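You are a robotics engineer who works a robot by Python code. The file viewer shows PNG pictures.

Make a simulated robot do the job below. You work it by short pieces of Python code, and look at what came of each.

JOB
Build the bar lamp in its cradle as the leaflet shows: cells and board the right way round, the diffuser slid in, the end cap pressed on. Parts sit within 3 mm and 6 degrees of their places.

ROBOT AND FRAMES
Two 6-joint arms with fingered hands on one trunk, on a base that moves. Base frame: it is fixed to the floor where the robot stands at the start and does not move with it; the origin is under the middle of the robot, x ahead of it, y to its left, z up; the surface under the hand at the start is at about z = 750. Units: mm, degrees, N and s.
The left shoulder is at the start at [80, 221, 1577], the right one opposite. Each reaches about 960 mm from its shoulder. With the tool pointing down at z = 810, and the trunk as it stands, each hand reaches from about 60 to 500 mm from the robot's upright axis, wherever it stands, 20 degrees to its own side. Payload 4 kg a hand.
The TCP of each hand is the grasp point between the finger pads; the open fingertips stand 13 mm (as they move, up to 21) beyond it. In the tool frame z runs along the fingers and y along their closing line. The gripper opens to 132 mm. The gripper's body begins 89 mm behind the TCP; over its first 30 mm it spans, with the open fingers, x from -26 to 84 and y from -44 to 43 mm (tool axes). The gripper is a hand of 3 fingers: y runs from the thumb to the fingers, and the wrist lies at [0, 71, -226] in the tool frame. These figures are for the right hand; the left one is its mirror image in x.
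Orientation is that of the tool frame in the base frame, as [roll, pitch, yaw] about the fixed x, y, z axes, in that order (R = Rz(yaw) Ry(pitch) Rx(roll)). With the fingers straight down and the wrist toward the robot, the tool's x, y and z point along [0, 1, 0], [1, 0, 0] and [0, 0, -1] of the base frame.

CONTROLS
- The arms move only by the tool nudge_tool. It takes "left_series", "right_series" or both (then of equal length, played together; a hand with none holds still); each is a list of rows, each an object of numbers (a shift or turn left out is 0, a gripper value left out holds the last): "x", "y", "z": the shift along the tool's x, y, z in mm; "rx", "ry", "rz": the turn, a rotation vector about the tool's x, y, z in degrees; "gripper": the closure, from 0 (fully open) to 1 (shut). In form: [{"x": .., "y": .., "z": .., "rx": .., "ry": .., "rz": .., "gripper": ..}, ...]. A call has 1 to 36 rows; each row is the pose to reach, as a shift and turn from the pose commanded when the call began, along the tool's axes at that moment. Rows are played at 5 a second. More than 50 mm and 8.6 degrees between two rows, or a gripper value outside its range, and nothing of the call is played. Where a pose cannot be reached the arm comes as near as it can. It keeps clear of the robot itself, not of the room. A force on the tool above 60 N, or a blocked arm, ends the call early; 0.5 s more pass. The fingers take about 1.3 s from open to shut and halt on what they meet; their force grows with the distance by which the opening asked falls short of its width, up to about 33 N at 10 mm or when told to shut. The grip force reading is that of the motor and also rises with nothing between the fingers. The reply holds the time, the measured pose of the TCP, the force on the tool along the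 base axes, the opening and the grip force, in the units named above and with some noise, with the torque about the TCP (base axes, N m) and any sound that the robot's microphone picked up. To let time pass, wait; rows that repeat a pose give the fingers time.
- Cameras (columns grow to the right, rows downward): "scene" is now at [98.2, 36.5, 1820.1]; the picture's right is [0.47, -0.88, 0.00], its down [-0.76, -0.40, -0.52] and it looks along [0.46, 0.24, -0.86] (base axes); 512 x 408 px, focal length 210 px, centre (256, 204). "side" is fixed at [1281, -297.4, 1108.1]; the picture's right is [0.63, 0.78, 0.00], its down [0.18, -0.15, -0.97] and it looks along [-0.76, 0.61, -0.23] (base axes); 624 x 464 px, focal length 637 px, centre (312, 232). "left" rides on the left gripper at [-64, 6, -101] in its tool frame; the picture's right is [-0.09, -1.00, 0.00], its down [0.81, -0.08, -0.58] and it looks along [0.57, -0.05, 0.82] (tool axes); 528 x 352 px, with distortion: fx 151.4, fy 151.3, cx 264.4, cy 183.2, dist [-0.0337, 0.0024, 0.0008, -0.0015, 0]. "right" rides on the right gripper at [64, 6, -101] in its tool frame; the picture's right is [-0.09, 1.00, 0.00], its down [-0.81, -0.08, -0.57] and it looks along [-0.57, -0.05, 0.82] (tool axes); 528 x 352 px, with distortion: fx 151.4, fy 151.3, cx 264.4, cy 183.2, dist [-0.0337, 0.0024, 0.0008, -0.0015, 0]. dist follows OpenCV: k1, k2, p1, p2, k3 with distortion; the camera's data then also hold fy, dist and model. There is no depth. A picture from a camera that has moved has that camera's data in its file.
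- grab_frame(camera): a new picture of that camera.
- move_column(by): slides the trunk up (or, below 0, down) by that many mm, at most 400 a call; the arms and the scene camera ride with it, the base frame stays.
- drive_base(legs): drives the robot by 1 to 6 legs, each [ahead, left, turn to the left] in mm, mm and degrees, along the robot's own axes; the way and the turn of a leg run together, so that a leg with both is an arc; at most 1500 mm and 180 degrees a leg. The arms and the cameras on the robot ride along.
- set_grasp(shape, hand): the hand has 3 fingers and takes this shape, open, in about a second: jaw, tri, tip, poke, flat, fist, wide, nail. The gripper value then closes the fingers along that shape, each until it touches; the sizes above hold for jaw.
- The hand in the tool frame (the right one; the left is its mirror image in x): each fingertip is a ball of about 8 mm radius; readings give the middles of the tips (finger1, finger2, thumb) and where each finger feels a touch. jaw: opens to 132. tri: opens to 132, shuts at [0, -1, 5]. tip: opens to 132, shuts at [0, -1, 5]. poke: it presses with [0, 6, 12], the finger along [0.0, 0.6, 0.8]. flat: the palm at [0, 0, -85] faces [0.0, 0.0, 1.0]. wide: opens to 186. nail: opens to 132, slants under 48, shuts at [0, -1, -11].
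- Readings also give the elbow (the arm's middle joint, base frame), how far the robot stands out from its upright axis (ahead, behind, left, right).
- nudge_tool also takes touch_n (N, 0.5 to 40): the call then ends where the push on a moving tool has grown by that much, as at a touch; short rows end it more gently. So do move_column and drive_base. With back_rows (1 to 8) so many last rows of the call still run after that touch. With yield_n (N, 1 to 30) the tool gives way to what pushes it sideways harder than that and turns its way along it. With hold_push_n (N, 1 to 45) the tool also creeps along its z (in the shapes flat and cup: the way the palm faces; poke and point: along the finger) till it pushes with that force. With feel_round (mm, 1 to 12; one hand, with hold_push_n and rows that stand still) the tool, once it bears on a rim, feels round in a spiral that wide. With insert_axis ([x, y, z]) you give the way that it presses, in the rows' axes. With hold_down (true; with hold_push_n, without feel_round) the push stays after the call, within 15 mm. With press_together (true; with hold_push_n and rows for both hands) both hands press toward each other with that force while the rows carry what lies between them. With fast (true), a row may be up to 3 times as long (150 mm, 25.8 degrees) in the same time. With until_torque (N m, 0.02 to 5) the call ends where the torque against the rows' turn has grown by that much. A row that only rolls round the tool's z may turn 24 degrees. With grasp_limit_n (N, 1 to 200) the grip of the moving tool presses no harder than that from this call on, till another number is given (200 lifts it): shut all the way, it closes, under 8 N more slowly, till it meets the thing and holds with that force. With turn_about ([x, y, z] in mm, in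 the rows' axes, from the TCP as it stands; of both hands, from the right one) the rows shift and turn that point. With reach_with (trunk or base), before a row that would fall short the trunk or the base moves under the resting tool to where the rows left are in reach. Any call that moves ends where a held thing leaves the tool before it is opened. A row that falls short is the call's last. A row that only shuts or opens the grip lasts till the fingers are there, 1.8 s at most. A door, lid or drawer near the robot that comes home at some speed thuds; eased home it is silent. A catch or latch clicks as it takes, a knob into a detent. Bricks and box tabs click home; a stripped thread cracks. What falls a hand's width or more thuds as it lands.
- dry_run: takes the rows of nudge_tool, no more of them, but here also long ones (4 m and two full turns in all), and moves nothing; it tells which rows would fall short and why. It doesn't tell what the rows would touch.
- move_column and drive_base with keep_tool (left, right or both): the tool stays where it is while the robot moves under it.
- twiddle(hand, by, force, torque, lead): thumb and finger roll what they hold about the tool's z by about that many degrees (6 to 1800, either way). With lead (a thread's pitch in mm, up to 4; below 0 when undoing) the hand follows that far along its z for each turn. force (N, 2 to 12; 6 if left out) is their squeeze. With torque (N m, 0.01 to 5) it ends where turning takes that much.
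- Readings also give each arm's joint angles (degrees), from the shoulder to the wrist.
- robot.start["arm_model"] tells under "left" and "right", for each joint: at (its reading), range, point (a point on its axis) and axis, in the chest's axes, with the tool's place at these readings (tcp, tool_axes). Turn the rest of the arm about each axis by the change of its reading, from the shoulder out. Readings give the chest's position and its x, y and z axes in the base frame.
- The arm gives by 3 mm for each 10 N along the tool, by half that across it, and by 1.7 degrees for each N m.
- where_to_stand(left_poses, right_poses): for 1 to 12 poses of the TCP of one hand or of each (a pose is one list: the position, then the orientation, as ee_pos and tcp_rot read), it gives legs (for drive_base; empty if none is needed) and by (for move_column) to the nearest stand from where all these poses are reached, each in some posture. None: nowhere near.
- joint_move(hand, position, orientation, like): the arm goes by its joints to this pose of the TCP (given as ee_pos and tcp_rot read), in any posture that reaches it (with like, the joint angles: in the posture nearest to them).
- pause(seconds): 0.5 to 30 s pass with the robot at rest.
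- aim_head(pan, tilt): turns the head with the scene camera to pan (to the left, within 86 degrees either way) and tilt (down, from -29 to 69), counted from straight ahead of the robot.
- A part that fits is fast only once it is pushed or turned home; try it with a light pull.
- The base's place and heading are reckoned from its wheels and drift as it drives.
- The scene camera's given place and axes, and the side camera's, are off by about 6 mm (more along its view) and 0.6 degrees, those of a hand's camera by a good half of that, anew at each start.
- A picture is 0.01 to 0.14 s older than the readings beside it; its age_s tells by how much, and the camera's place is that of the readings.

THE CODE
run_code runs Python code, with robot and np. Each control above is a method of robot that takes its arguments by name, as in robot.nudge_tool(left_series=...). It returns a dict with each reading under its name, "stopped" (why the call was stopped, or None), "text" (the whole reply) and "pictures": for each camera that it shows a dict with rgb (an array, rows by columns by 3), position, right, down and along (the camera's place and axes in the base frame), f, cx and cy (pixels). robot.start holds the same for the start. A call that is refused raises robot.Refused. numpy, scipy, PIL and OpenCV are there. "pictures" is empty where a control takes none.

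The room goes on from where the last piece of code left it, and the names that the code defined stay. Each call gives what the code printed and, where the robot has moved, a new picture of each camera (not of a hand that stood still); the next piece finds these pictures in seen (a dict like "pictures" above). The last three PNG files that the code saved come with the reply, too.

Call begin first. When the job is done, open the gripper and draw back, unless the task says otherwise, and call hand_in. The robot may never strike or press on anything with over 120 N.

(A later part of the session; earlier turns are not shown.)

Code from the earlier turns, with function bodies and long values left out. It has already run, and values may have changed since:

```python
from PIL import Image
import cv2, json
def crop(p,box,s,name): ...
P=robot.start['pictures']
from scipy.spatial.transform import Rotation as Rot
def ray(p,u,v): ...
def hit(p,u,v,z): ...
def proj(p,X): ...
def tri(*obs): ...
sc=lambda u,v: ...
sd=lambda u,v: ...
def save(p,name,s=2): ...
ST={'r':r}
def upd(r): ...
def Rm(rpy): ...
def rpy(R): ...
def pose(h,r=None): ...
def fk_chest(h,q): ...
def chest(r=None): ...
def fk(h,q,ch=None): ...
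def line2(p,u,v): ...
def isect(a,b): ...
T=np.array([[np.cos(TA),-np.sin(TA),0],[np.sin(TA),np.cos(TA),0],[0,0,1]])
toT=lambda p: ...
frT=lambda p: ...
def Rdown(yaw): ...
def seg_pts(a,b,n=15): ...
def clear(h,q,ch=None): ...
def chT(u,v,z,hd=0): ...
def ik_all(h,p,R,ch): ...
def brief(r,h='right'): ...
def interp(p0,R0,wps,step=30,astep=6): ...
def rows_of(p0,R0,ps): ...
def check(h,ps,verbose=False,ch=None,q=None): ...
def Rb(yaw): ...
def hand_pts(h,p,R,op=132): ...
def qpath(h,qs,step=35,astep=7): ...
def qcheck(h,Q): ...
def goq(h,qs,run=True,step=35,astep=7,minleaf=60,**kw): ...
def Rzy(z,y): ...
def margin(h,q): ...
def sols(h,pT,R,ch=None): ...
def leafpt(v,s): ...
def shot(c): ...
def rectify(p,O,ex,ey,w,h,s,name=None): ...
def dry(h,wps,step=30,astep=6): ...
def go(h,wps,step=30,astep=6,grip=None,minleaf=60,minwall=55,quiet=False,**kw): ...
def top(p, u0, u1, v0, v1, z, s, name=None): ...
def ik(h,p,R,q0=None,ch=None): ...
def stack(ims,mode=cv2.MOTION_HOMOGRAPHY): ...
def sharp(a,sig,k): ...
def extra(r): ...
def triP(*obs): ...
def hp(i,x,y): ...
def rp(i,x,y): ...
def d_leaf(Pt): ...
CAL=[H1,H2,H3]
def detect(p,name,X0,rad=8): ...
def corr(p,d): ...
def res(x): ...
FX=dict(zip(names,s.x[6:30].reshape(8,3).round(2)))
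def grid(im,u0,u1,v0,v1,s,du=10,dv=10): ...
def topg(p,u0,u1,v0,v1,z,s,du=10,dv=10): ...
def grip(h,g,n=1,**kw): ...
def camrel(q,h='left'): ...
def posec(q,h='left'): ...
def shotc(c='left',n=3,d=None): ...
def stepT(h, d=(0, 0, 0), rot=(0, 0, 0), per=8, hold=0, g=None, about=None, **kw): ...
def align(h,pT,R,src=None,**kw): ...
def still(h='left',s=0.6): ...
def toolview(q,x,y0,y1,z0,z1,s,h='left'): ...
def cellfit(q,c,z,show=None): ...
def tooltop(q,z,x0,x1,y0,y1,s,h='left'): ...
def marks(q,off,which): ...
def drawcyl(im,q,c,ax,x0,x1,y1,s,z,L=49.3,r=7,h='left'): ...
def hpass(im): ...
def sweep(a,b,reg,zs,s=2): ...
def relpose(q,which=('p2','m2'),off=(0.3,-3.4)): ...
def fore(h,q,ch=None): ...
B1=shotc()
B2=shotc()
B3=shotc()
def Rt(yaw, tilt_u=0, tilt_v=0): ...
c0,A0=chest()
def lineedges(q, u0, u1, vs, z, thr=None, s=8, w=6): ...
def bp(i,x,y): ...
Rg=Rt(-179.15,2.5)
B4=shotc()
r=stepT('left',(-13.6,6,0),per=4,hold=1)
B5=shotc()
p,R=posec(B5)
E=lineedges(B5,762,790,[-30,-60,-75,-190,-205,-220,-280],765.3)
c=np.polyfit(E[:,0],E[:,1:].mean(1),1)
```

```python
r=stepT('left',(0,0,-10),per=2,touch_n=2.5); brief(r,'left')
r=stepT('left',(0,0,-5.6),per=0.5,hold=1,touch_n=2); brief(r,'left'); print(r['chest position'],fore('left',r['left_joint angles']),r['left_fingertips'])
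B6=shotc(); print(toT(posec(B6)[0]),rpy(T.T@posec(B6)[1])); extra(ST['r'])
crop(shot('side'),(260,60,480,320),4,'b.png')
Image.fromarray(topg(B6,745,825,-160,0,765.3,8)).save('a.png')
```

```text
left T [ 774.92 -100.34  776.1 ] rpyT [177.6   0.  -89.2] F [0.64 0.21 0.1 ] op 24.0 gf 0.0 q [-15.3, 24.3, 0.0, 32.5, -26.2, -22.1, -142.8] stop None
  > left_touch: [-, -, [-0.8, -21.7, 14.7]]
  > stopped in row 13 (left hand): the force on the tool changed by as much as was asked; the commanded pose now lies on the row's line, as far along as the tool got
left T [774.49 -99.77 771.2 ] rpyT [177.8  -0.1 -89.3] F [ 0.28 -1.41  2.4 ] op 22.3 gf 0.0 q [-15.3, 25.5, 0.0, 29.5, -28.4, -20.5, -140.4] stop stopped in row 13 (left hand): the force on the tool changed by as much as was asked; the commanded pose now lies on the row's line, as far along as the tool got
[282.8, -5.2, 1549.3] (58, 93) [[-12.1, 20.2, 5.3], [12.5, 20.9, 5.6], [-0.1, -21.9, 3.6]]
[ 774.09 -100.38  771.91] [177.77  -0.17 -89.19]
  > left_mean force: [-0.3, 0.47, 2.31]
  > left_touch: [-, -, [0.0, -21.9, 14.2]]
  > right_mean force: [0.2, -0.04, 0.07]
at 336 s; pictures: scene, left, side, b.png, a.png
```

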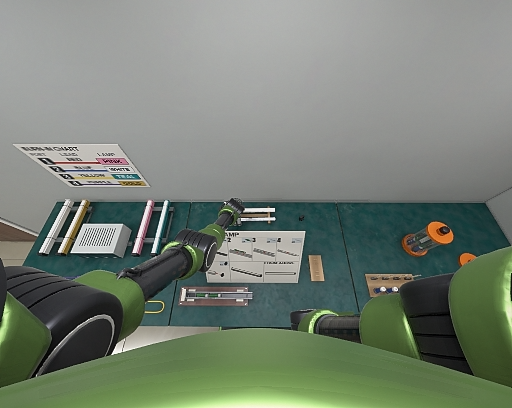

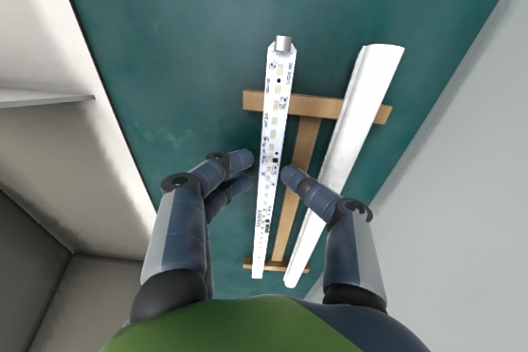

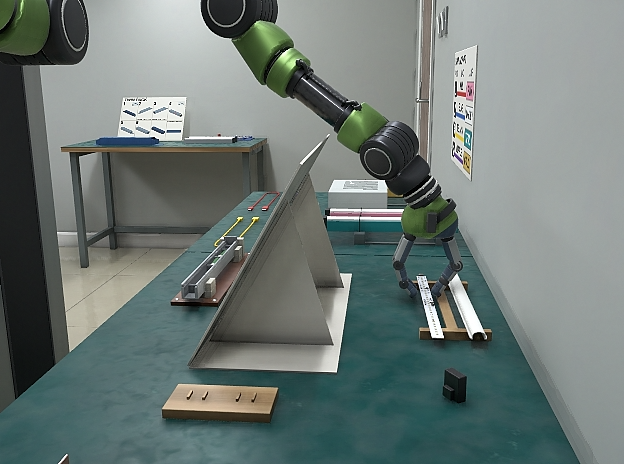

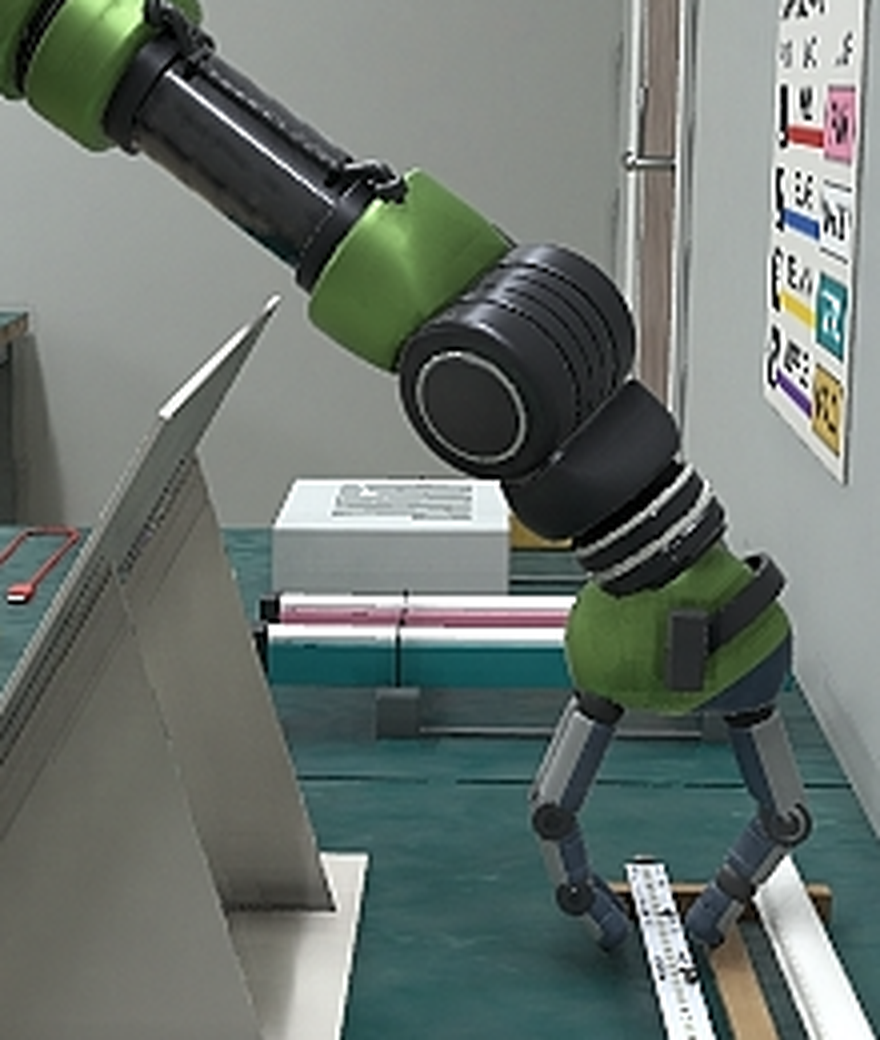

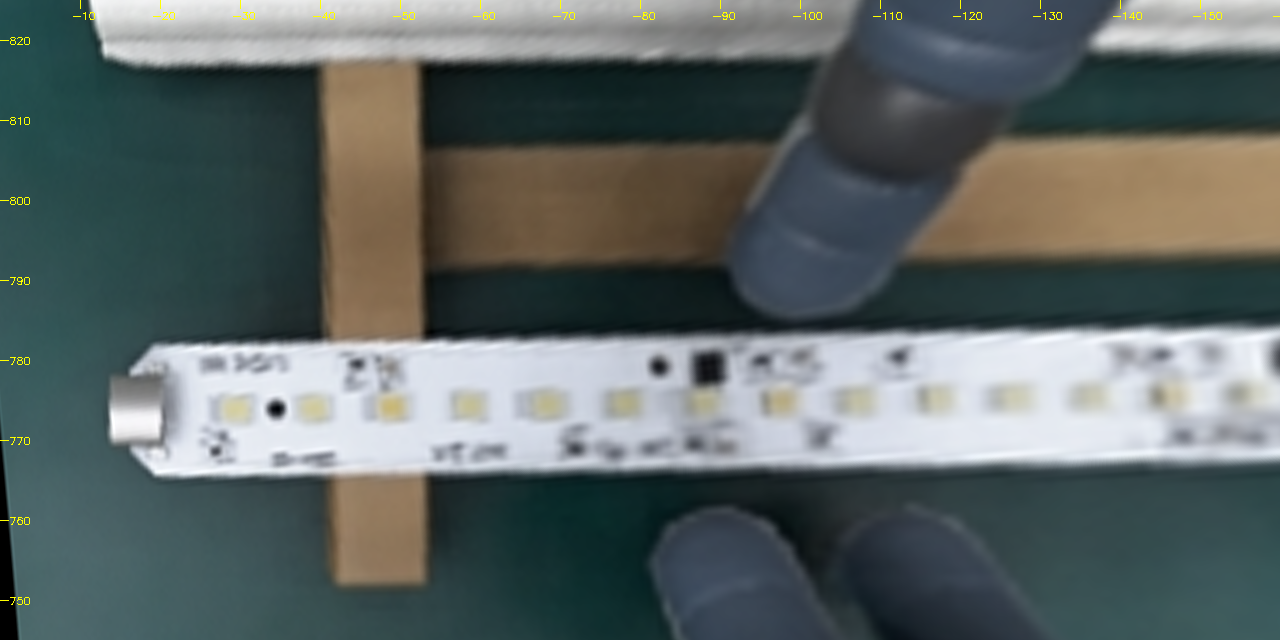

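```python
r=stepT('left',(0.5,0,1.0),hold=1)
r=upd(robot.nudge_tool(left_series=[{'gripper':1.0}]*4,grasp_limit_n=4)); extra(r); r=still(); extra(r); print(r['left_fingertips'])
r=stepT('left',(-5.5,0,0),per=1,hold=1); brief(r,'left')
B7=shotc()
r=grip('left',0.82,n=2); r=still()
B8=shotc(); p,R=posec(B8); print(toT(p),rpy(T.T@R),ST['r']['left_fingertips'])
E=lineedges(B8,757,785,[-30,-60,-75,-190,-205,-220,-280],765.3); print(E); c=np.polyfit(E[:,0],E[:,1:].mean(1),1); print('angle',-np.degrees(c[0]),'u at tcp',np.polyval(c,toT(p)[1]))
Image.fromarray(np.vstack([topg(q,745,815,-310,0,765.3,4.2) for q in (B7,B8)])).save('a.png')
```

```text
> left_mean force: [-0.12, 0.0, 0.2]
  > left_touch: [[-12.0, 7.5, 5.7], [11.8, 8.2, 6.7], [0.0, -8.0, 5.8]]
  > right_mean force: [-0.12, 0.02, 0.14]
left T [ 773.86 -101.26  771.6 ] rpyT [177.7  -0.1 -89.2] F [0.  0.  1.5] op 10.5 gf 4.2 q [-15.3, 25.2, 0.0, 30.2, -27.8, -21.0, -141.0] stop None
  > left_mean force: [0.05, 0.33, 0.88]
  > left_touch: [[-12.2, 7.7, 5.9], [11.0, 8.6, 5.9], [-0.7, -8.3, 5.1]]
  > right_mean force: [0.04, 0.13, -0.06]
[[-12.4, 13.9, 6.1], [11.3, 13.4, 6.0], [-0.4, -14.9, 3.9]]
  > left_touch: [[-11.5, 8.9, 7.8], [11.3, 8.3, 7.2], [0.4, -7.9, 5.7]]
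left T [ 769.47 -101.96  771.8 ] rpyT [177.7  -0.1 -89.2] F [0.57 0.42 0.6 ] op 10.3 gf 4.1 q [-15.5, 23.6, 0.0, 33.2, -26.6, -22.2, -142.1] stop None
left T [ 769.4  -102.04  771.8 ] rpyT [177.7  -0.1 -89.2] F [-0.78  0.64  0.1 ] op 24.8 gf 0.2 q [-15.6, 23.6, 0.0, 33.1, -26.7, -22.2, -142.1] stop None
[ 770.29 -102.2   772.79] [177.65  -0.12 -89.24] [[-12.0, 20.7, 4.9], [11.6, 20.0, 5.5], [0.5, -20.8, 3.8]]
[[ -30.    776.51  760.13]
 [ -60.    777.12  760.69]
 [ -75.    777.49  761.04]
 [-190.    779.77  763.09]
 [-205.    779.95  763.65]
 [-220.    780.22  763.48]
 [-280.    781.35  764.87]]
angle 1.0904222654212974 u at tcp 769.731989157594
at 344 s; pictures: scene, left, side, a.png
```

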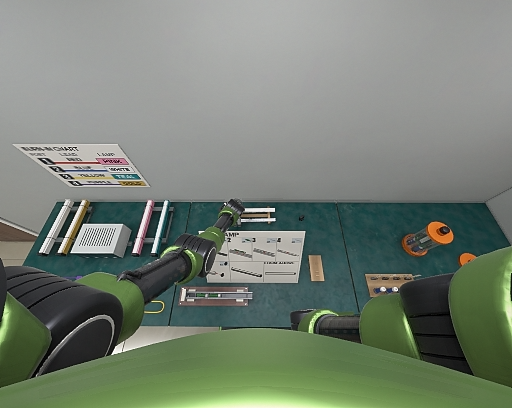

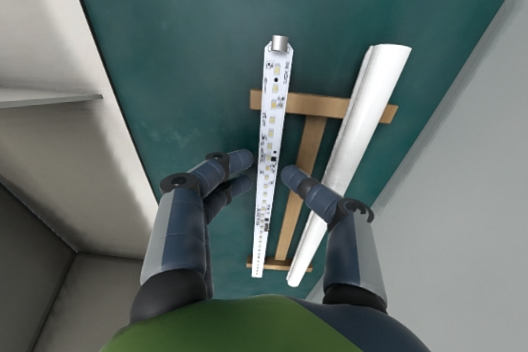

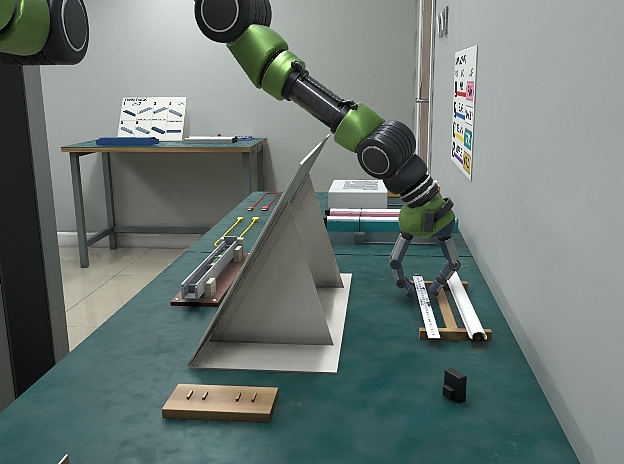

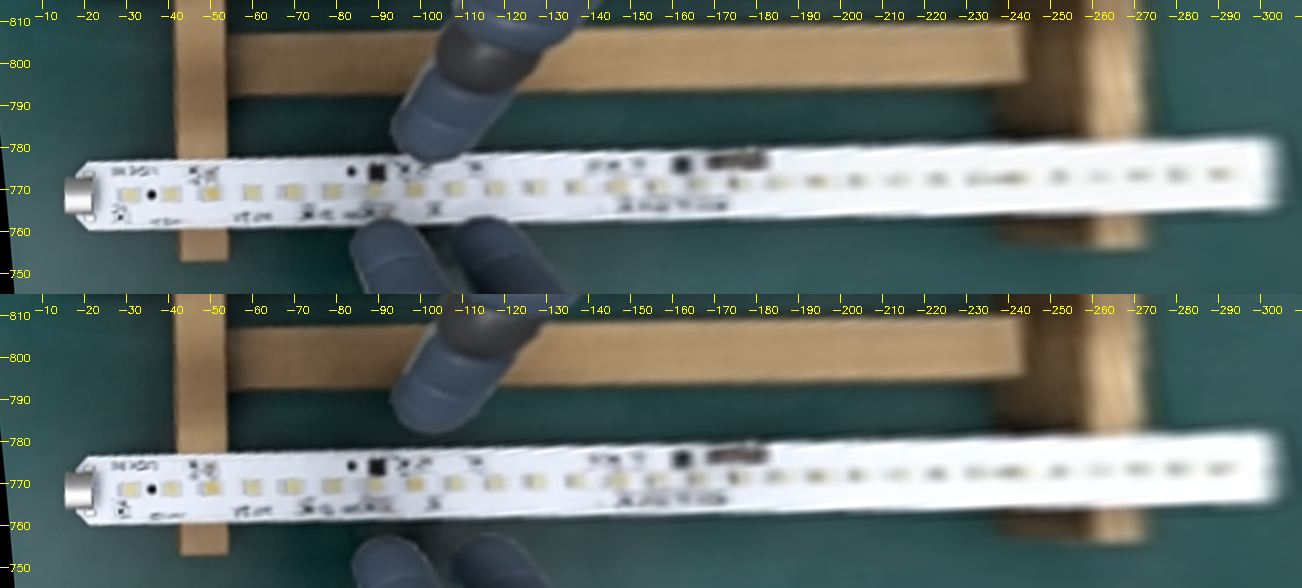

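```python
r=stepT('left',(-1.0,0,0),hold=1)
r=stepT('left',(0,0,-2.1),per=0.5,hold=2,touch_n=2); brief(r,'left'); print(fore('left',r['left_joint angles']))
r=upd(robot.nudge_tool(left_series=[{'gripper':1.0}]*4,grasp_limit_n=6)); extra(r); r=still(); extra(r); print(r['left_fingertips'])
B9=shotc(); s0=shot('side')
r=stepT('left',(0.5,0,4),per=1); r=still(s=1.5); extra(r); print(r['left_fingertips'])
B10=shotc(); s1=shot('side')
Image.fromarray(np.vstack([tooltop(q,4.3,-95,215,-25,25,4.2) for q in (B9,B10)])).save('a.png')
Image.fromarray(np.hstack([cv2.resize(s_['rgb'][255:350,385:470],None,fx=7,fy=7,interpolation=cv2.INTER_CUBIC) for s_ in (s0,s1)])).save('b.png')
```

```text
> left_mean force: [-0.35, -0.61, 0.07]
  > right_mean force: [0.03, -0.03, -0.17]
left T [ 768.2  -100.83  770.2 ] rpyT [177.7  -0.1 -89.2] F [-0.07 -0.49  0.5 ] op 24.8 gf 0.1 q [-15.5, 23.8, 0.0, 32.1, -27.5, -21.4, -141.2] stop None
(52, 88)
  > left_mean force: [0.04, -0.02, 0.0]
  > left_touch: [[-12.3, 8.1, 4.4], [10.9, 8.7, 4.7], [0.3, -8.2, 4.2]]
  > right_mean force: [-0.15, 0.12, 0.13]
left T [ 768.13 -100.9   770.2 ] rpyT [177.7  -0.1 -89.2] F [-0.71  0.57  0.  ] op 14.8 gf 5.8 q [-15.5, 23.8, 0.0, 32.1, -27.5, -21.5, -141.2] stop None
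  > left_mean force: [-0.48, -0.22, 0.06]
  > left_touch: [[-12.1, 8.3, 4.1], [10.4, 7.3, 4.9], [0.6, -8.2, 4.4]]
  > right_mean force: [0.05, -0.01, 0.15]
[[-12.2, 13.9, 4.9], [12.4, 13.8, 5.5], [-0.3, -15.0, 2.6]]
  > left_touch: [[-12.7, 8.1, 5.0], [10.9, 7.0, 4.2], [0.2, -8.2, 3.9]]
left T [ 767.56 -100.06  773.5 ] rpyT [177.7  -0.1 -89.2] F [ 0.35 -0.78 -0.1 ] op 13.7 gf 5.6 q [-15.5, 22.8, 0.0, 34.7, -25.8, -22.9, -143.1] stop None
  > left_mean force: [-0.09, 0.05, -0.06]
  > left_touch: [[-12.1, 8.9, 5.3], [11.7, 7.0, 5.0], [-0.1, -8.2, 4.5]]
  > right_mean force: [0.03, -0.18, 0.09]
[[-12.2, 13.9, 4.9], [12.4, 13.8, 5.5], [0.3, -14.8, 4.4]]
at 352 s; pictures: scene, left, side, a.png, b.png
```

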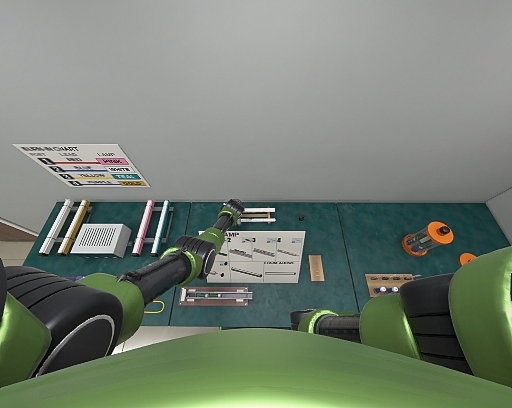

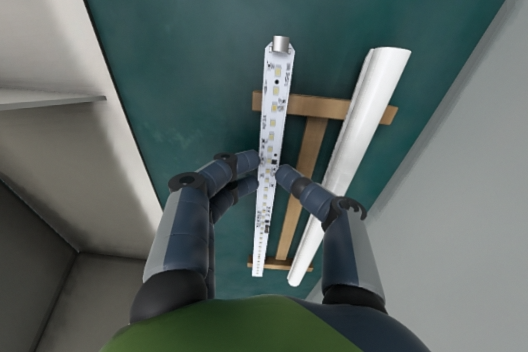

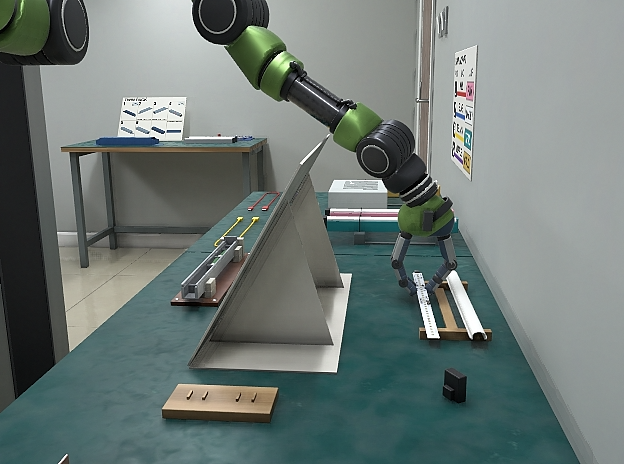

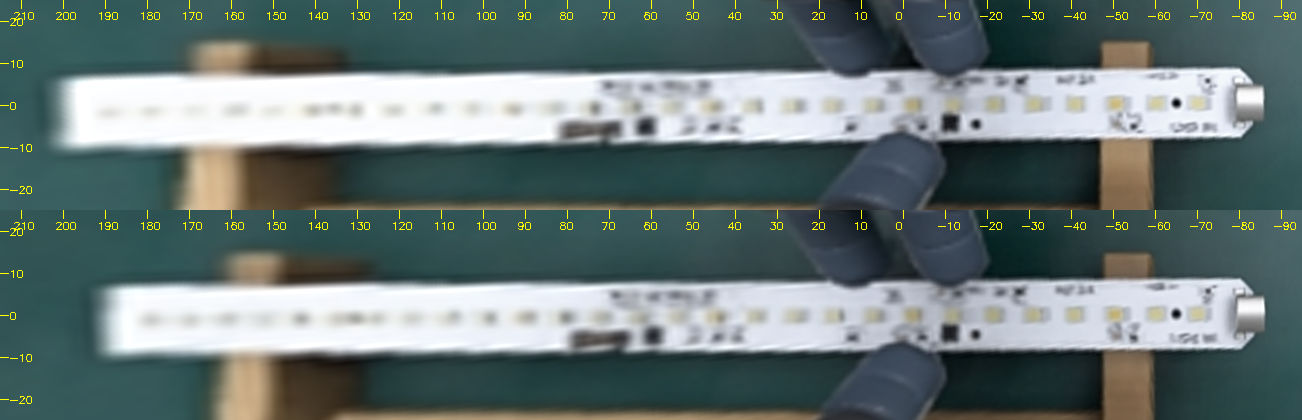

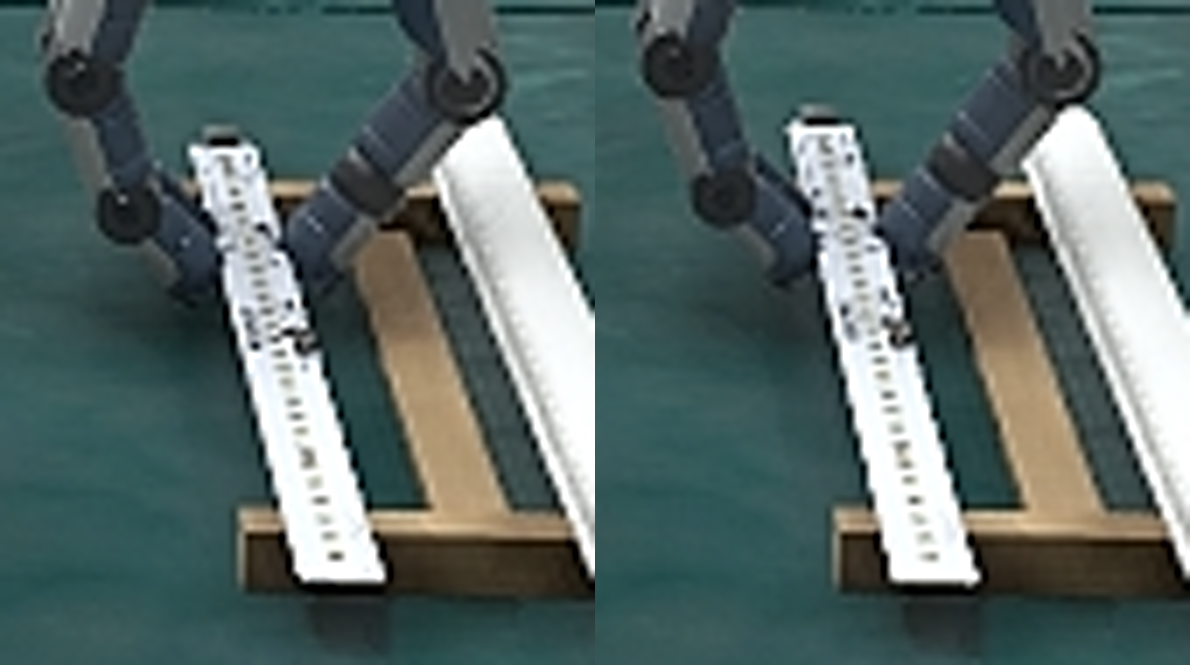

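```python
def farend(q,z=4.3,x0=100,x1=215,y=-1):
    p,R=posec(q); O=toT(p+R@np.array([x1,y+3,z])); s=4
    im=rectify(q,O,toT(-R[:,0]),toT(-R[:,1]),x1-x0,6,s).astype(float).min(2).mean(0)
    d=np.gradient(cv2.GaussianBlur(im[None],(0,0),4)[0]); k=np.argmax(d); xa=x1-(k+.5)/s
    return round(xa,1)
L0=farend(B9); print(L0,farend(B10))
def droop(q):
    xa=farend(q); D=109.1; dz=D*((L0+65.7)/(xa+65.7)-1); return xa,round(dz,1),round(np.degrees(dz/L0),2)
print(droop(B10)); ims=[];ss=[]
for i in range(3):
    r=stepT('left',(1,0,4),per=1); q=shotc(); print(ST['r']['time_s'],toT(pose('left')[0]),droop(q),ST['r']['left_grip_force'],ST['r'].get('left_touch')); ss.append(shot('side'))
r=upd(robot.pause(seconds=3)); q=shotc(); print(ST['r']['time_s'],droop(q)); ss.append(shot('side'))
Image.fromarray(np.hstack([cv2.resize(s_['rgb'][245:350,395:460],None,fx=5,fy=5,interpolation=cv2.INTER_CUBIC) for s_ in ss])).save('b.png')
```

```text
199.6 189.9
(np.float64(189.9), np.float64(4.1), np.float64(1.19))
  > left_touch: [[-12.0, 8.8, 5.0], [10.5, 8.0, 4.8], [0.6, -8.0, 4.1]]
354.1 [ 769.26 -100.62  776.4 ] (np.float64(188.1), np.float64(4.9), np.float64(1.42)) 6.2 [[-12.2, 7.5, 5.3], [11.1, 7.2, 5.4], [0.1, -8.7, 3.5]]
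  > left_touch: [[-11.9, 8.0, 4.8], [10.8, 6.9, 5.6], [0.1, -8.3, 4.2]]
356.1 [ 770.82 -100.48  781.2 ] (np.float64(189.1), np.float64(4.5), np.float64(1.29)) 6.3 [[-12.6, 8.7, 5.3], [11.1, 6.9, 5.9], [-0.3, -7.5, 3.4]]
  > left_touch: [[-12.2, 8.5, 5.0], [10.2, 6.6, 5.3], [0.3, -8.0, 3.3]]
357.9 [ 770.75 -100.27  785.4 ] (np.float64(188.9), np.float64(4.6), np.float64(1.32)) 5.7 [[-12.0, 8.3, 5.2], [11.5, 8.2, 6.0], [0.2, -7.9, 3.9]]
361.5 (np.float64(195.9), np.float64(1.5), np.float64(0.44))
at 362 s; pictures: scene, left, side, b.png
```

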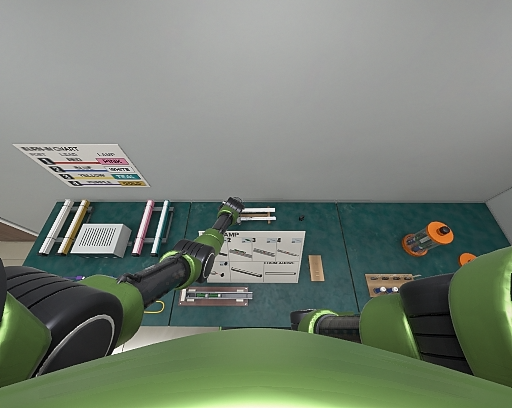

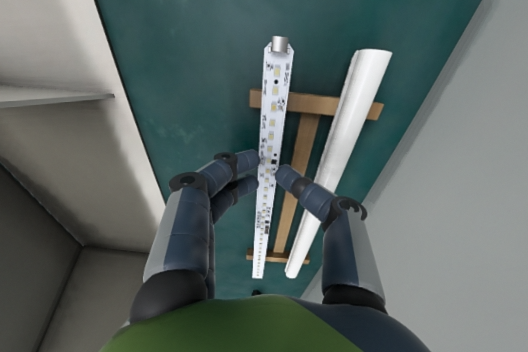

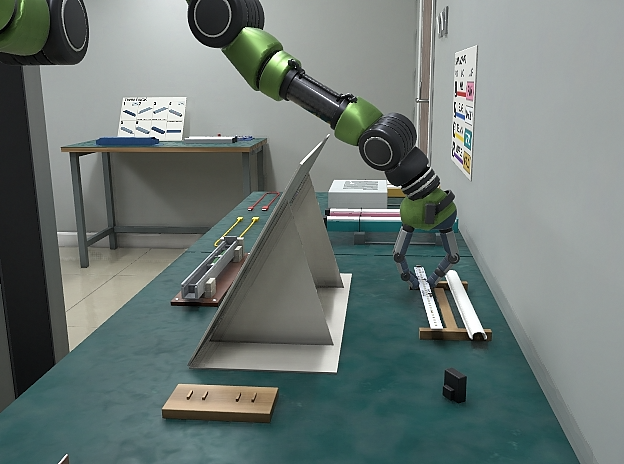

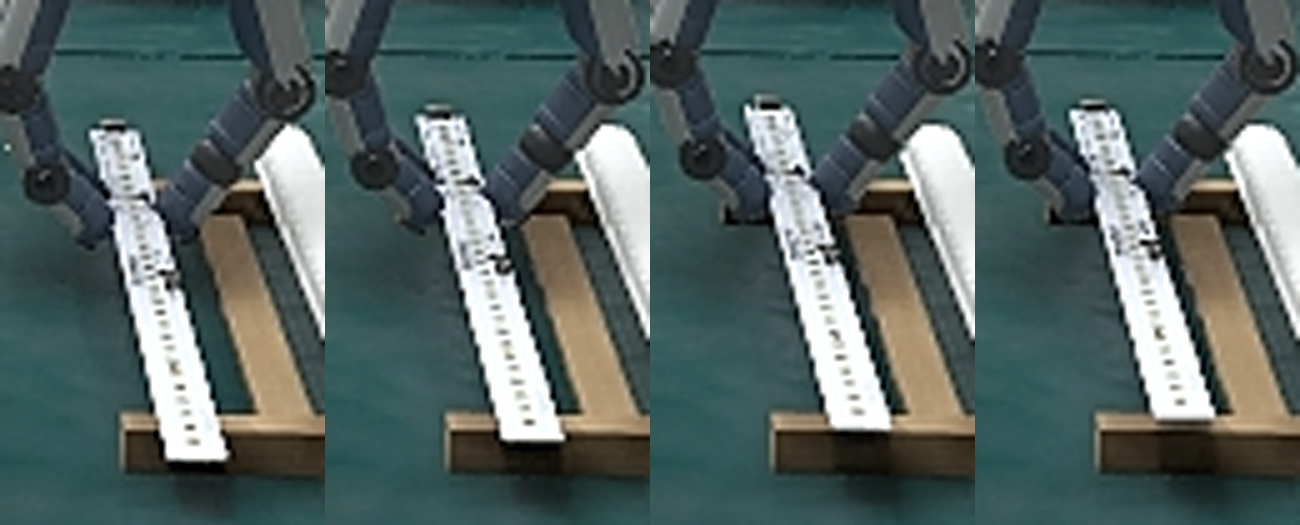

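```python
Rg=Rt(-179.2,2.3)
r=go('left',[(frT((785,-100,830)),Rg)],step=8,minleaf=50)
r=upd(robot.move_column(by=27)); brief(r,'left')
wps=[(frT((785,-110,950)),Rg),(frT((770,-125,1075)),Rg)]
r=go('left',wps,step=14)
q=shotc(); print(droop(q))
```

```text
{'err': 0.0, 'leaf': 64, 'wall': 144, 'dq': 2, 'q': [-15.0, 19.0, 0.0, 52.0, -16.0, -35.0, -154.0], 'hleaf': 109, 'hu': 836}
left T [ 786.02 -100.55  829.  ] rpyT [177.7  -0.1 -89.2] F [-0.14  0.71 -0.1 ] op 13.7 gf 5.3 q [-14.9, 18.2, 0.0, 52.9, -16.3, -35.4, -154.1] stop None
  > left_touch: [[-12.3, 7.3, 4.7], [11.1, 7.7, 4.9], [-0.1, -7.8, 4.1]]
left T [ 785.88 -100.97  854.9 ] rpyT [177.7  -0.1 -89.2] F [ 0.57  0.28 -0.7 ] op 13.7 gf 6.4 q [-14.9, 18.0, 0.0, 53.6, -16.1, -35.9, -154.4] stop None
{'err': 0.0, 'leaf': 120, 'wall': 143, 'dq': 4, 'q': [-18.0, 14.0, 0.0, 97.0, -12.0, -74.0, -162.0], 'hleaf': 133, 'hu': 836}
left T [ 767.99 -124.38 1074.7 ] rpyT [177.8  -0.1 -89.2] F [-0.35  0.07 -1.1 ] op 13.7 gf 6.3 q [-18.5, 13.0, 0.0, 98.0, -11.9, -75.0, -161.5] stop None
  > left_touch: [[-11.9, 7.9, 4.7], [10.9, 6.9, 5.6], [0.2, -8.1, 4.9]]
(np.float64(189.9), np.float64(4.1), np.float64(1.19))
at 369 s; pictures: scene, right, left, side
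```

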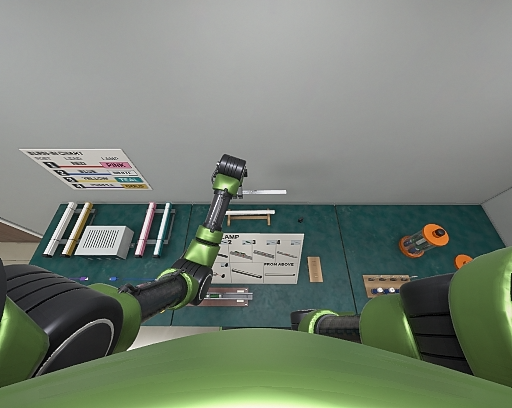

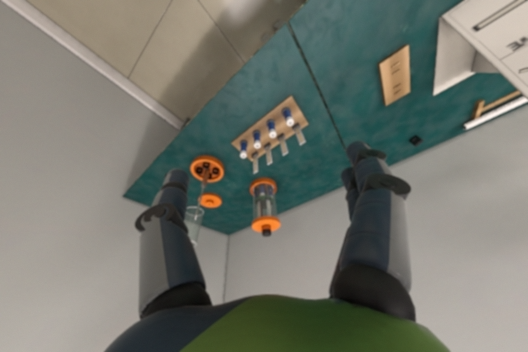

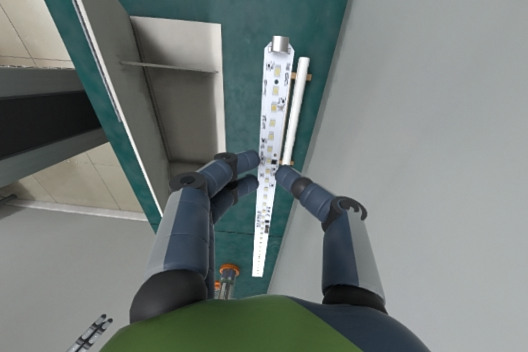

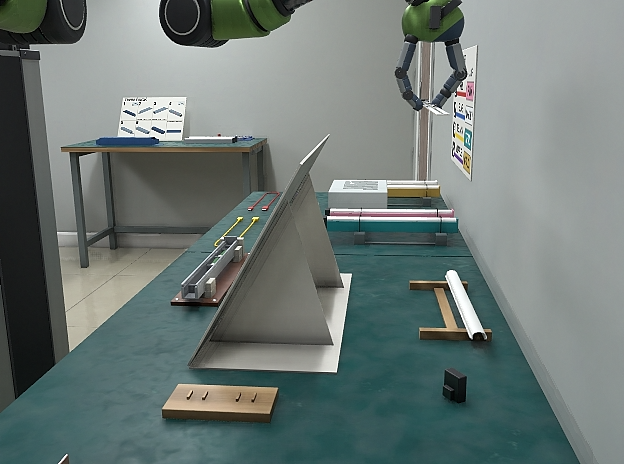

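```python
print(toT(hit(P['right'],135,207,0)),toT(hit(P['right'],135,240,0)),toT(hit(CAL[-1],275,255,0)))
def board_pts(p,R,x0=-88,x1=200,z=6): return toT(p+np.array([[x,y,z] for x in np.linspace(x0,x1,12) for y in (-12,12)])@R.T)
for bu in (-200,-240):
    ch=chT(bu,-206,1576)
    ps=interp(frT((768+bu-193,-124,1075)),Rg,[(frT((305,-100,935)),Rdown(-170)),(frT((305,-100,935)),Rdown(-90)),(frT((305,-100,935)),Rdown(0))],20,5)
    print(bu,check('left',ps,ch=ch),min(d_leaf(board_pts(p,R)).min() for p,R in ps))
for bu,cz in [(-40,1576),(-40,1555),(-20,1576),(-20,1560)]:
    ch=chT(bu,-206,cz)
    for z in (806,850,880): q,e=ik('left',frT((395,-95,z)),Rt(0,-2.3),[-10,20,0,40,0,-100,10],ch); print(bu,cz,z,q.round(),round(e,1))
```

```text
[-1187.52    -7.03     0.  ] [-1803.13  -143.03     0.  ] [-1267.09   -86.73     0.  ]
-200 {'err': np.float64(28.8), 'leaf': np.int64(248), 'wall': np.int64(523), 'dq': 6, 'q': array([ -13.,   25.,    0.,   51.,   10., -115.,   15.])} 42.80648462573746
-240 {'err': np.float64(6.1), 'leaf': np.int64(265), 'wall': np.int64(531), 'dq': 6, 'q': array([ -12.,   31.,    0.,   44.,    9., -115.,   13.])} 42.80648462573746
-40 1576 806 [-15.  17.   0.  44.   9. -98.  13.] 0.0
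-40 1576 850 [ -15.   12.    0.   60.   10. -109.   15.] 0.0
-40 1576 880 [ -15.   10.    0.   68.   10. -115.   16.] 0.0
-40 1555 806 [ -15.   14.    0.   52.    9. -104.   14.] 0.0
-40 1555 850 [ -15.   11.    0.   66.   10. -113.   16.] 0.0
-40 1555 880 [ -15.    9.    0.   71.   10. -115.   17.] 16.2
-20 1576 806 [ -16.   13.    0.   50.   10. -100.   14.] 0.0
-20 1576 850 [ -16.    9.    0.   65.   10. -110.   16.] 0.0
-20 1576 880 [ -16.    7.    0.   72.   11. -115.   17.] 2.5
-20 1560 806 [ -16.   11.    0.   56.   10. -104.   15.] 0.0
-20 1560 850 [ -16.    8.    0.   69.   10. -113.   17.] 0.0
-20 1560 880 [ -16.    6.    0.   74.   11. -115.   18.] 15.3
at 369 s; pictures: none, as the robot has not moved
```

```python
r=upd(robot.drive_base(legs=[[-425,0,0]])); print(toT([*r['robot x, y, heading'][:2],0]),r['robot x, y, heading'],r['stopped']); extra(r); brief(r,'left')
def Rbd(yaw): return Rot.from_rotvec(frT([0,0,np.radians(yaw+180)])).as_matrix()@Rt(-180,2.3)
def gob(wps,x0=-88,x1=200,mind=25,**kw):
    ps=interp(*pose('left'),wps,20,5); d=min(d_leaf(board_pts(p,R,x0,x1)).min() for p,R in ps); print('part to leaflet',round(d)); assert d>mind
    return go('left',wps,**kw)
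r=gob([(frT((305,-105,915)),Rbd(-170))],step=15,astep=3)
r=gob([(frT((302,-100,915)),Rbd(-85))],step=15,astep=3)
r=gob([(frT((302,-100,915)),Rbd(0))],step=15,astep=3)
q=shotc(); print(droop(q))
```

```text
[-237.02 -201.95    0.  ] [-24.8, -310.4, 45.0] None
  > left_touch: [[-12.3, 8.4, 5.3], [11.0, 7.5, 4.7], [-0.5, -9.5, 4.1]]
left T [ 338.7 -127.7 1075.9] rpyT [177.5  -0.2 -89.4] F [-0.35 -0.92 -0.3 ] op 13.8 gf 6.1 q [-18.5, 13.2, 0.0, 97.8, -11.9, -75.0, -161.5] stop None
part to leaflet 167
{'err': 0.0, 'leaf': 311, 'wall': 592, 'dq': 2, 'q': [-18.0, 7.0, 0.0, 79.0, -21.0, -53.0, -144.0], 'hleaf': 182, 'hu': 387}
left T [ 306.74 -105.08  914.6 ] rpyT [177.7   0.2 -80.5] F [-1.48 -0.07 -0.2 ] op 13.8 gf 6.2 q [-18.4, 6.9, 0.0, 78.7, -21.5, -53.2, -143.9] stop None
  > left_touch: [[-12.3, 7.1, 4.6], [11.7, 7.2, 5.1], [0.3, -8.2, 4.2]]
part to leaflet 35
{'err': 0.0, 'leaf': 297, 'wall': 603, 'dq': 4, 'q': [-21.0, 21.0, 0.0, 60.0, -34.0, -97.0, -63.0], 'hleaf': 175, 'hu': 363}
left T [300.73 -98.36 917.  ] rpyT [177.7   0.    5.3] F [ 0.14  0.42 -0.8 ] op 13.8 gf 6.8 q [-21.0, 19.5, 0.0, 61.9, -33.6, -98.7, -63.5] stop None
  > left_touch: [[-12.5, 8.1, 4.3], [11.7, 7.6, 5.0], [-0.6, -7.9, 3.9]]
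part to leaflet 39
{'err': 0.0, 'leaf': 272, 'wall': 546, 'dq': 3, 'q': [-12.0, 29.0, 0.0, 47.0, 8.0, -112.0, 13.0], 'hleaf': 179, 'hu': 353}
left T [ 301.79 -100.69  912.5 ] rpyT [177.4   0.2  89.8] F [ 0.42  1.13 -0.3 ] op 13.6 gf 6.3 q [-12.8, 27.4, 0.0, 49.2, 8.5, -112.9, 13.6] stop None
  > left_touch: [[-10.4, 7.7, 4.5], [11.6, 7.3, 5.1], [-0.9, -8.4, 3.6]]
(np.float64(166.9), np.float64(15.3), np.float64(4.4))
at 388 s; pictures: scene, right, left, side
```

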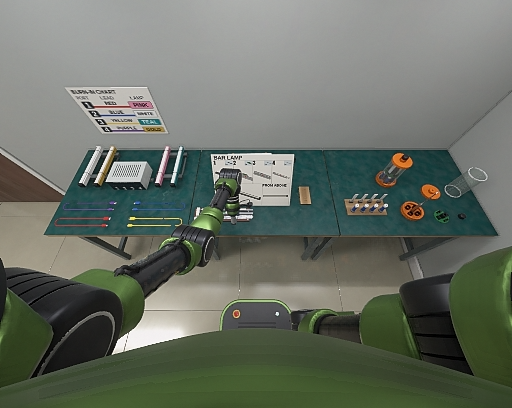

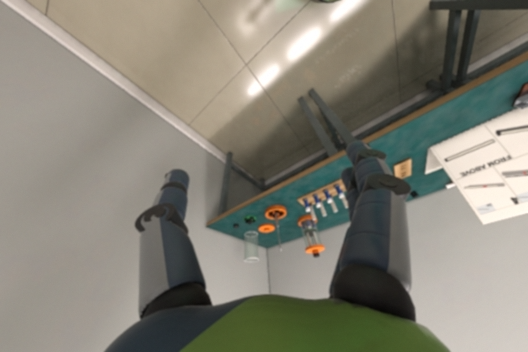

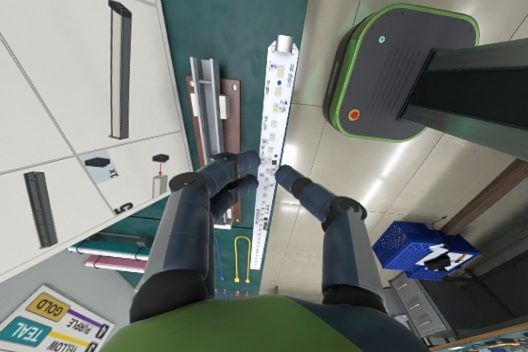

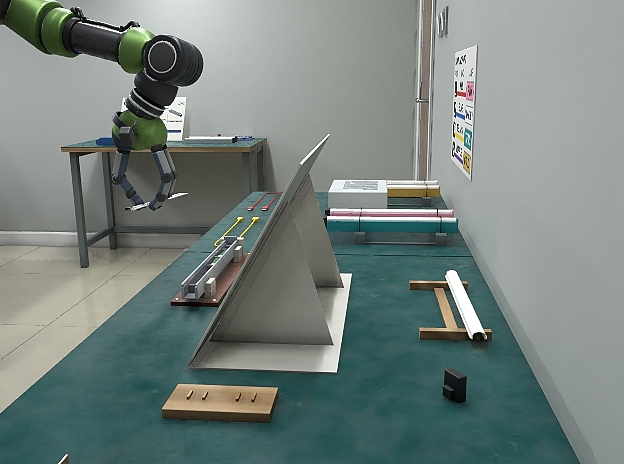

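```python
r=upd(robot.drive_base(legs=[[130,0,0]])); extra(r); brief(r,'left')
r=gob([(frT((335,-97,862)),Rbd(0))],step=12,astep=3)
r=upd(robot.drive_base(legs=[[60,0,0]])); print(toT([*r['robot x, y, heading'][:2],0]),r['robot x, y, heading'],r['stopped']); extra(r); brief(r,'left')
C1=shotc(); print(droop(C1),toT(posec(C1)[0]),ST['r']['left_fingertips'])
Image.fromarray(np.vstack([topg(C1,350,440,-200,130,794,4),tooltop(C1,4.3,-100,230,-25,25,4)])).save('a.png')
crop(shot('side'),(160,190,280,310),8,'b.png')
```

```text
> left_touch: [[-12.1, 7.1, 5.1], [11.9, 6.9, 4.6], [0.1, -9.3, 3.8]]
left T [ 435.08 -100.48  914.2 ] rpyT [177.4   0.2  89.8] F [0.64 0.07 0.4 ] op 13.7 gf 6.0 q [-12.8, 27.3, 0.0, 49.4, 8.5, -113.0, 13.5] stop None
part to leaflet 93
{'err': 0.0, 'leaf': 167, 'wall': 424, 'dq': 2, 'q': [-15.0, 12.0, 0.0, 62.0, 10.0, -111.0, 16.0], 'hleaf': 78, 'hu': 469}
left T [336.23 -95.95 859.6 ] rpyT [177.4   0.2  89.8] F [0.35 0.35 0.2 ] op 13.7 gf 6.1 q [-15.4, 11.5, 0.0, 63.4, 10.0, -110.9, 15.9] stop None
  > left_touch: [[-12.3, 8.1, 5.6], [12.1, 8.1, 4.7], [-0.2, -8.4, 4.2]]
[ -41.65 -206.12    0.  ] [116.3, -175.2, 45.1] None
  > left_touch: [[-12.5, 6.7, 4.7], [12.5, 7.4, 5.4], [0.4, -9.3, 3.7]]
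left T [395.98 -98.29 859.2 ] rpyT [177.6   0.1  89.9] F [ 0.49  0.07 -0.6 ] op 13.7 gf 5.8 q [-15.4, 11.5, 0.0, 63.6, 10.1, -111.3, 15.9] stop None
(np.float64(169.1), np.float64(14.2), np.float64(4.07)) [397.24 -97.61 859.58] [[-12.1, 13.7, 5.7], [12.4, 13.8, 5.5], [-0.2, -15.2, 3.7]]
at 395 s; pictures: scene, right, left, side, a.png, b.png
```

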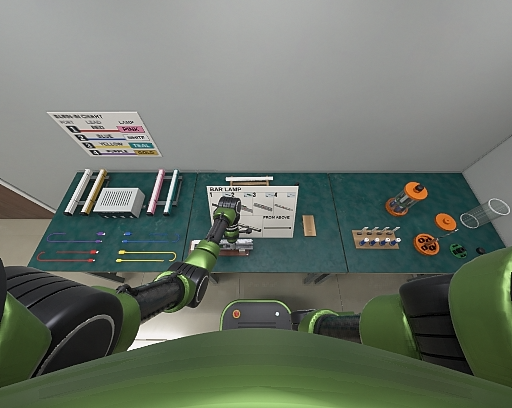

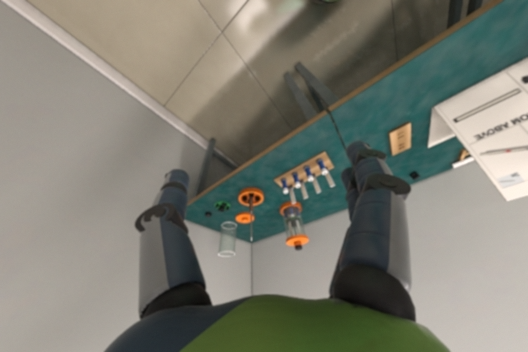

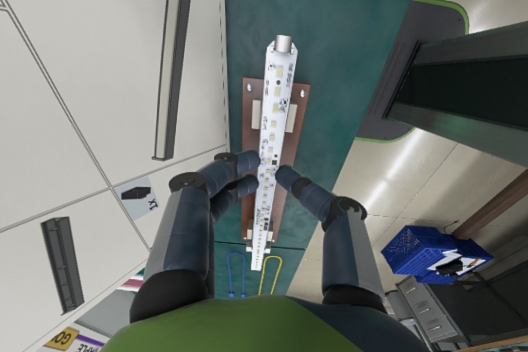

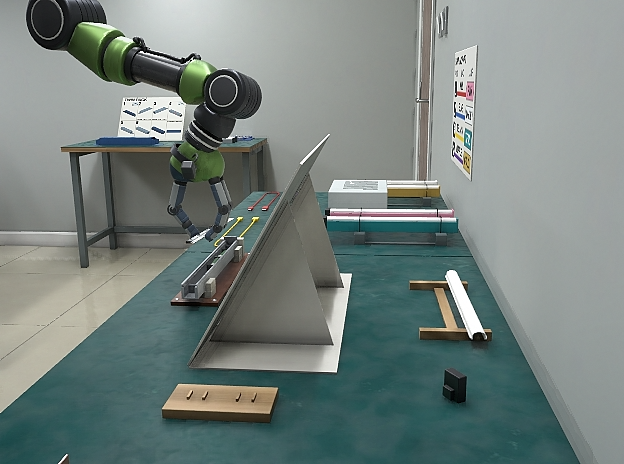

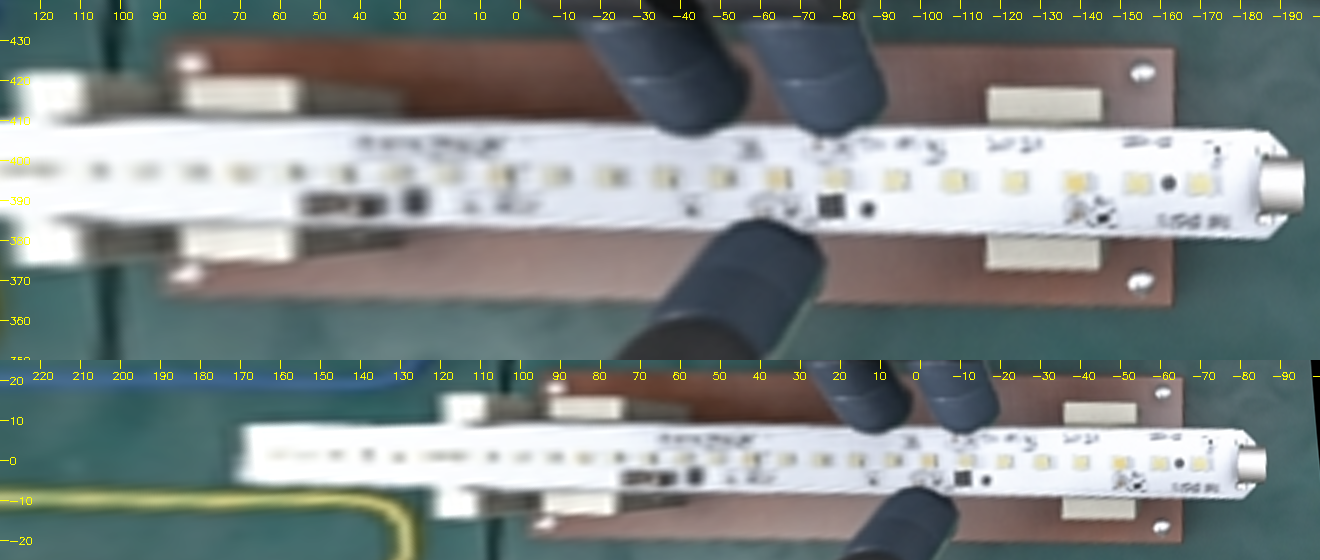

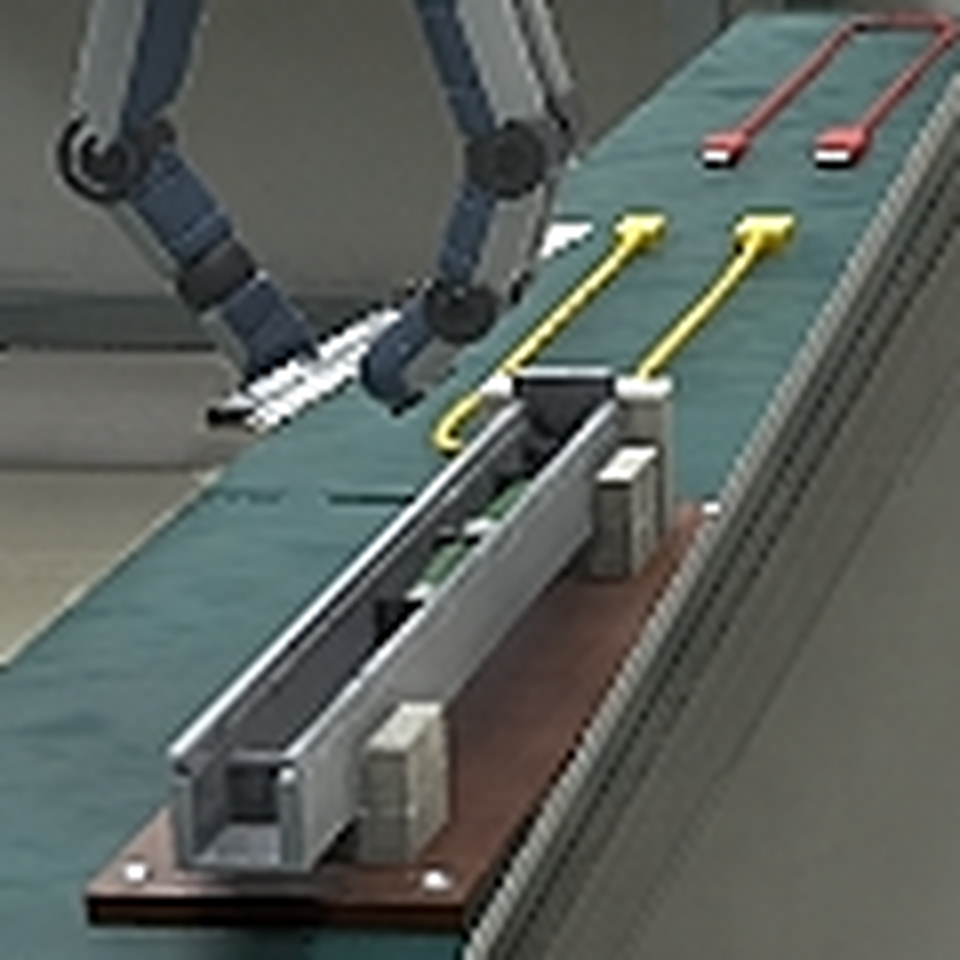

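```python
def locate(q,which=('NL','NR','FL','FR'),off=(0,0)):
    A=[];B=[]
    for n in which:
        X,im=detect(q,n,FX[n]+np.r_[off,0],rad=6)
        if X is not None: A.append(FX[n][:2]);B.append(X[:2])
    A=np.array(A);B=np.array(B);a=A-A.mean(0);b=B-B.mean(0)
    th=np.arctan2((a[:,0]*b[:,1]-a[:,1]*b[:,0]).sum(),(a*b).sum()); Q=np.array([[np.cos(th),-np.sin(th)],[np.sin(th),np.cos(th)]])
    t=B.mean(0)-Q@A.mean(0); return Q,t,np.degrees(th),(A@Q.T+t-B)
def HC(v): return np.array([395.0+(v-105)*0.00628,v])   # channel centre line, calibration frame
def boardline(q,xs=(-72,-55,-35,40,60,85,110,140,170,185),show=False):
    xa,dz,ang=droop(q); p,R=posec(q); t=dz/L0; ex=np.array([1,0,t]); out=[]
    for x in xs:
        O=toT(p+R@np.array([x+4,16,4.5+t*(x+4)])); s=8
        im=rectify(q,O,toT(-R@ex),toT(-R[:,1]),8,32,s).astype(float); g=im.min(2).mean(1); Y=16-(np.arange(len(g))+.5)/s
        d=np.gradient(cv2.GaussianBlur(g[:,None],(0,0),2)[:,0])
        def pk(d,m):
            k=np.argmax(d*m); a=max(k-10,0); ww=np.clip(d[a:k+11]-0.3*d[k],0,None); return (ww*Y[a:k+11]).sum()/ww.sum()
        out.append((x,pk(d,(Y>4)&(Y<13)),pk(-d,(Y<-4)&(Y>-13))))
    E=np.array(out); w=E[:,1]-E[:,2]; ok=np.abs(w-16.3)<1.0; c=np.polyfit(E[ok,0],E[ok,1:].mean(1),1)
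    if show: print(np.c_[E,w].round(1))
    W=lambda x:toT(p+R@np.array([x,np.polyval(c,x),4.5+t*x]))
    return dict(droop=ang,usb=W(-86),grip=W(0),far=W(199.5),c=c,n=int(ok.sum()))
Q,t,th,e=locate(C1,off=(1,0)); print(t,th,e); print([Q@HC(v)+t for v in (105,-98,-183.5)])
print(boardline(C1,show=True))
```

```text
[1.82 1.5 ] -0.20034160914171803 [[ 0.26 -1.09]
 [-0.47  0.15]
 [-0.06  0.51]
 [ 0.27  0.43]]
[array([397.19, 105.12]), array([395.2 , -97.88]), array([ 394.37, -183.37])]
[[-72.    7.8  -8.8  16.6]
 [-55.    7.8  -8.7  16.5]
 [-35.    8.   -8.6  16.6]
 [ 40.    8.8  -8.6  17.3]
 [ 60.    8.7  -8.7  17.4]
 [ 85.    8.6  -8.2  16.8]
 [110.    9.2  -8.6  17.8]
 [140.    9.   -7.8  16.7]
 [170.    9.   -8.   17. ]
 [185.    9.3  -8.   17.3]]
{'droop': np.float64(4.07), 'usb': array([ 396.44, -183.61,  861.37]), 'grip': array([397.25, -97.62, 855.08]), 'far': array([399.15, 101.84, 840.47]), 'c': array([ 0.  , -0.17]), 'n': 7}
at 395 s; pictures: none, as the robot has not moved
```

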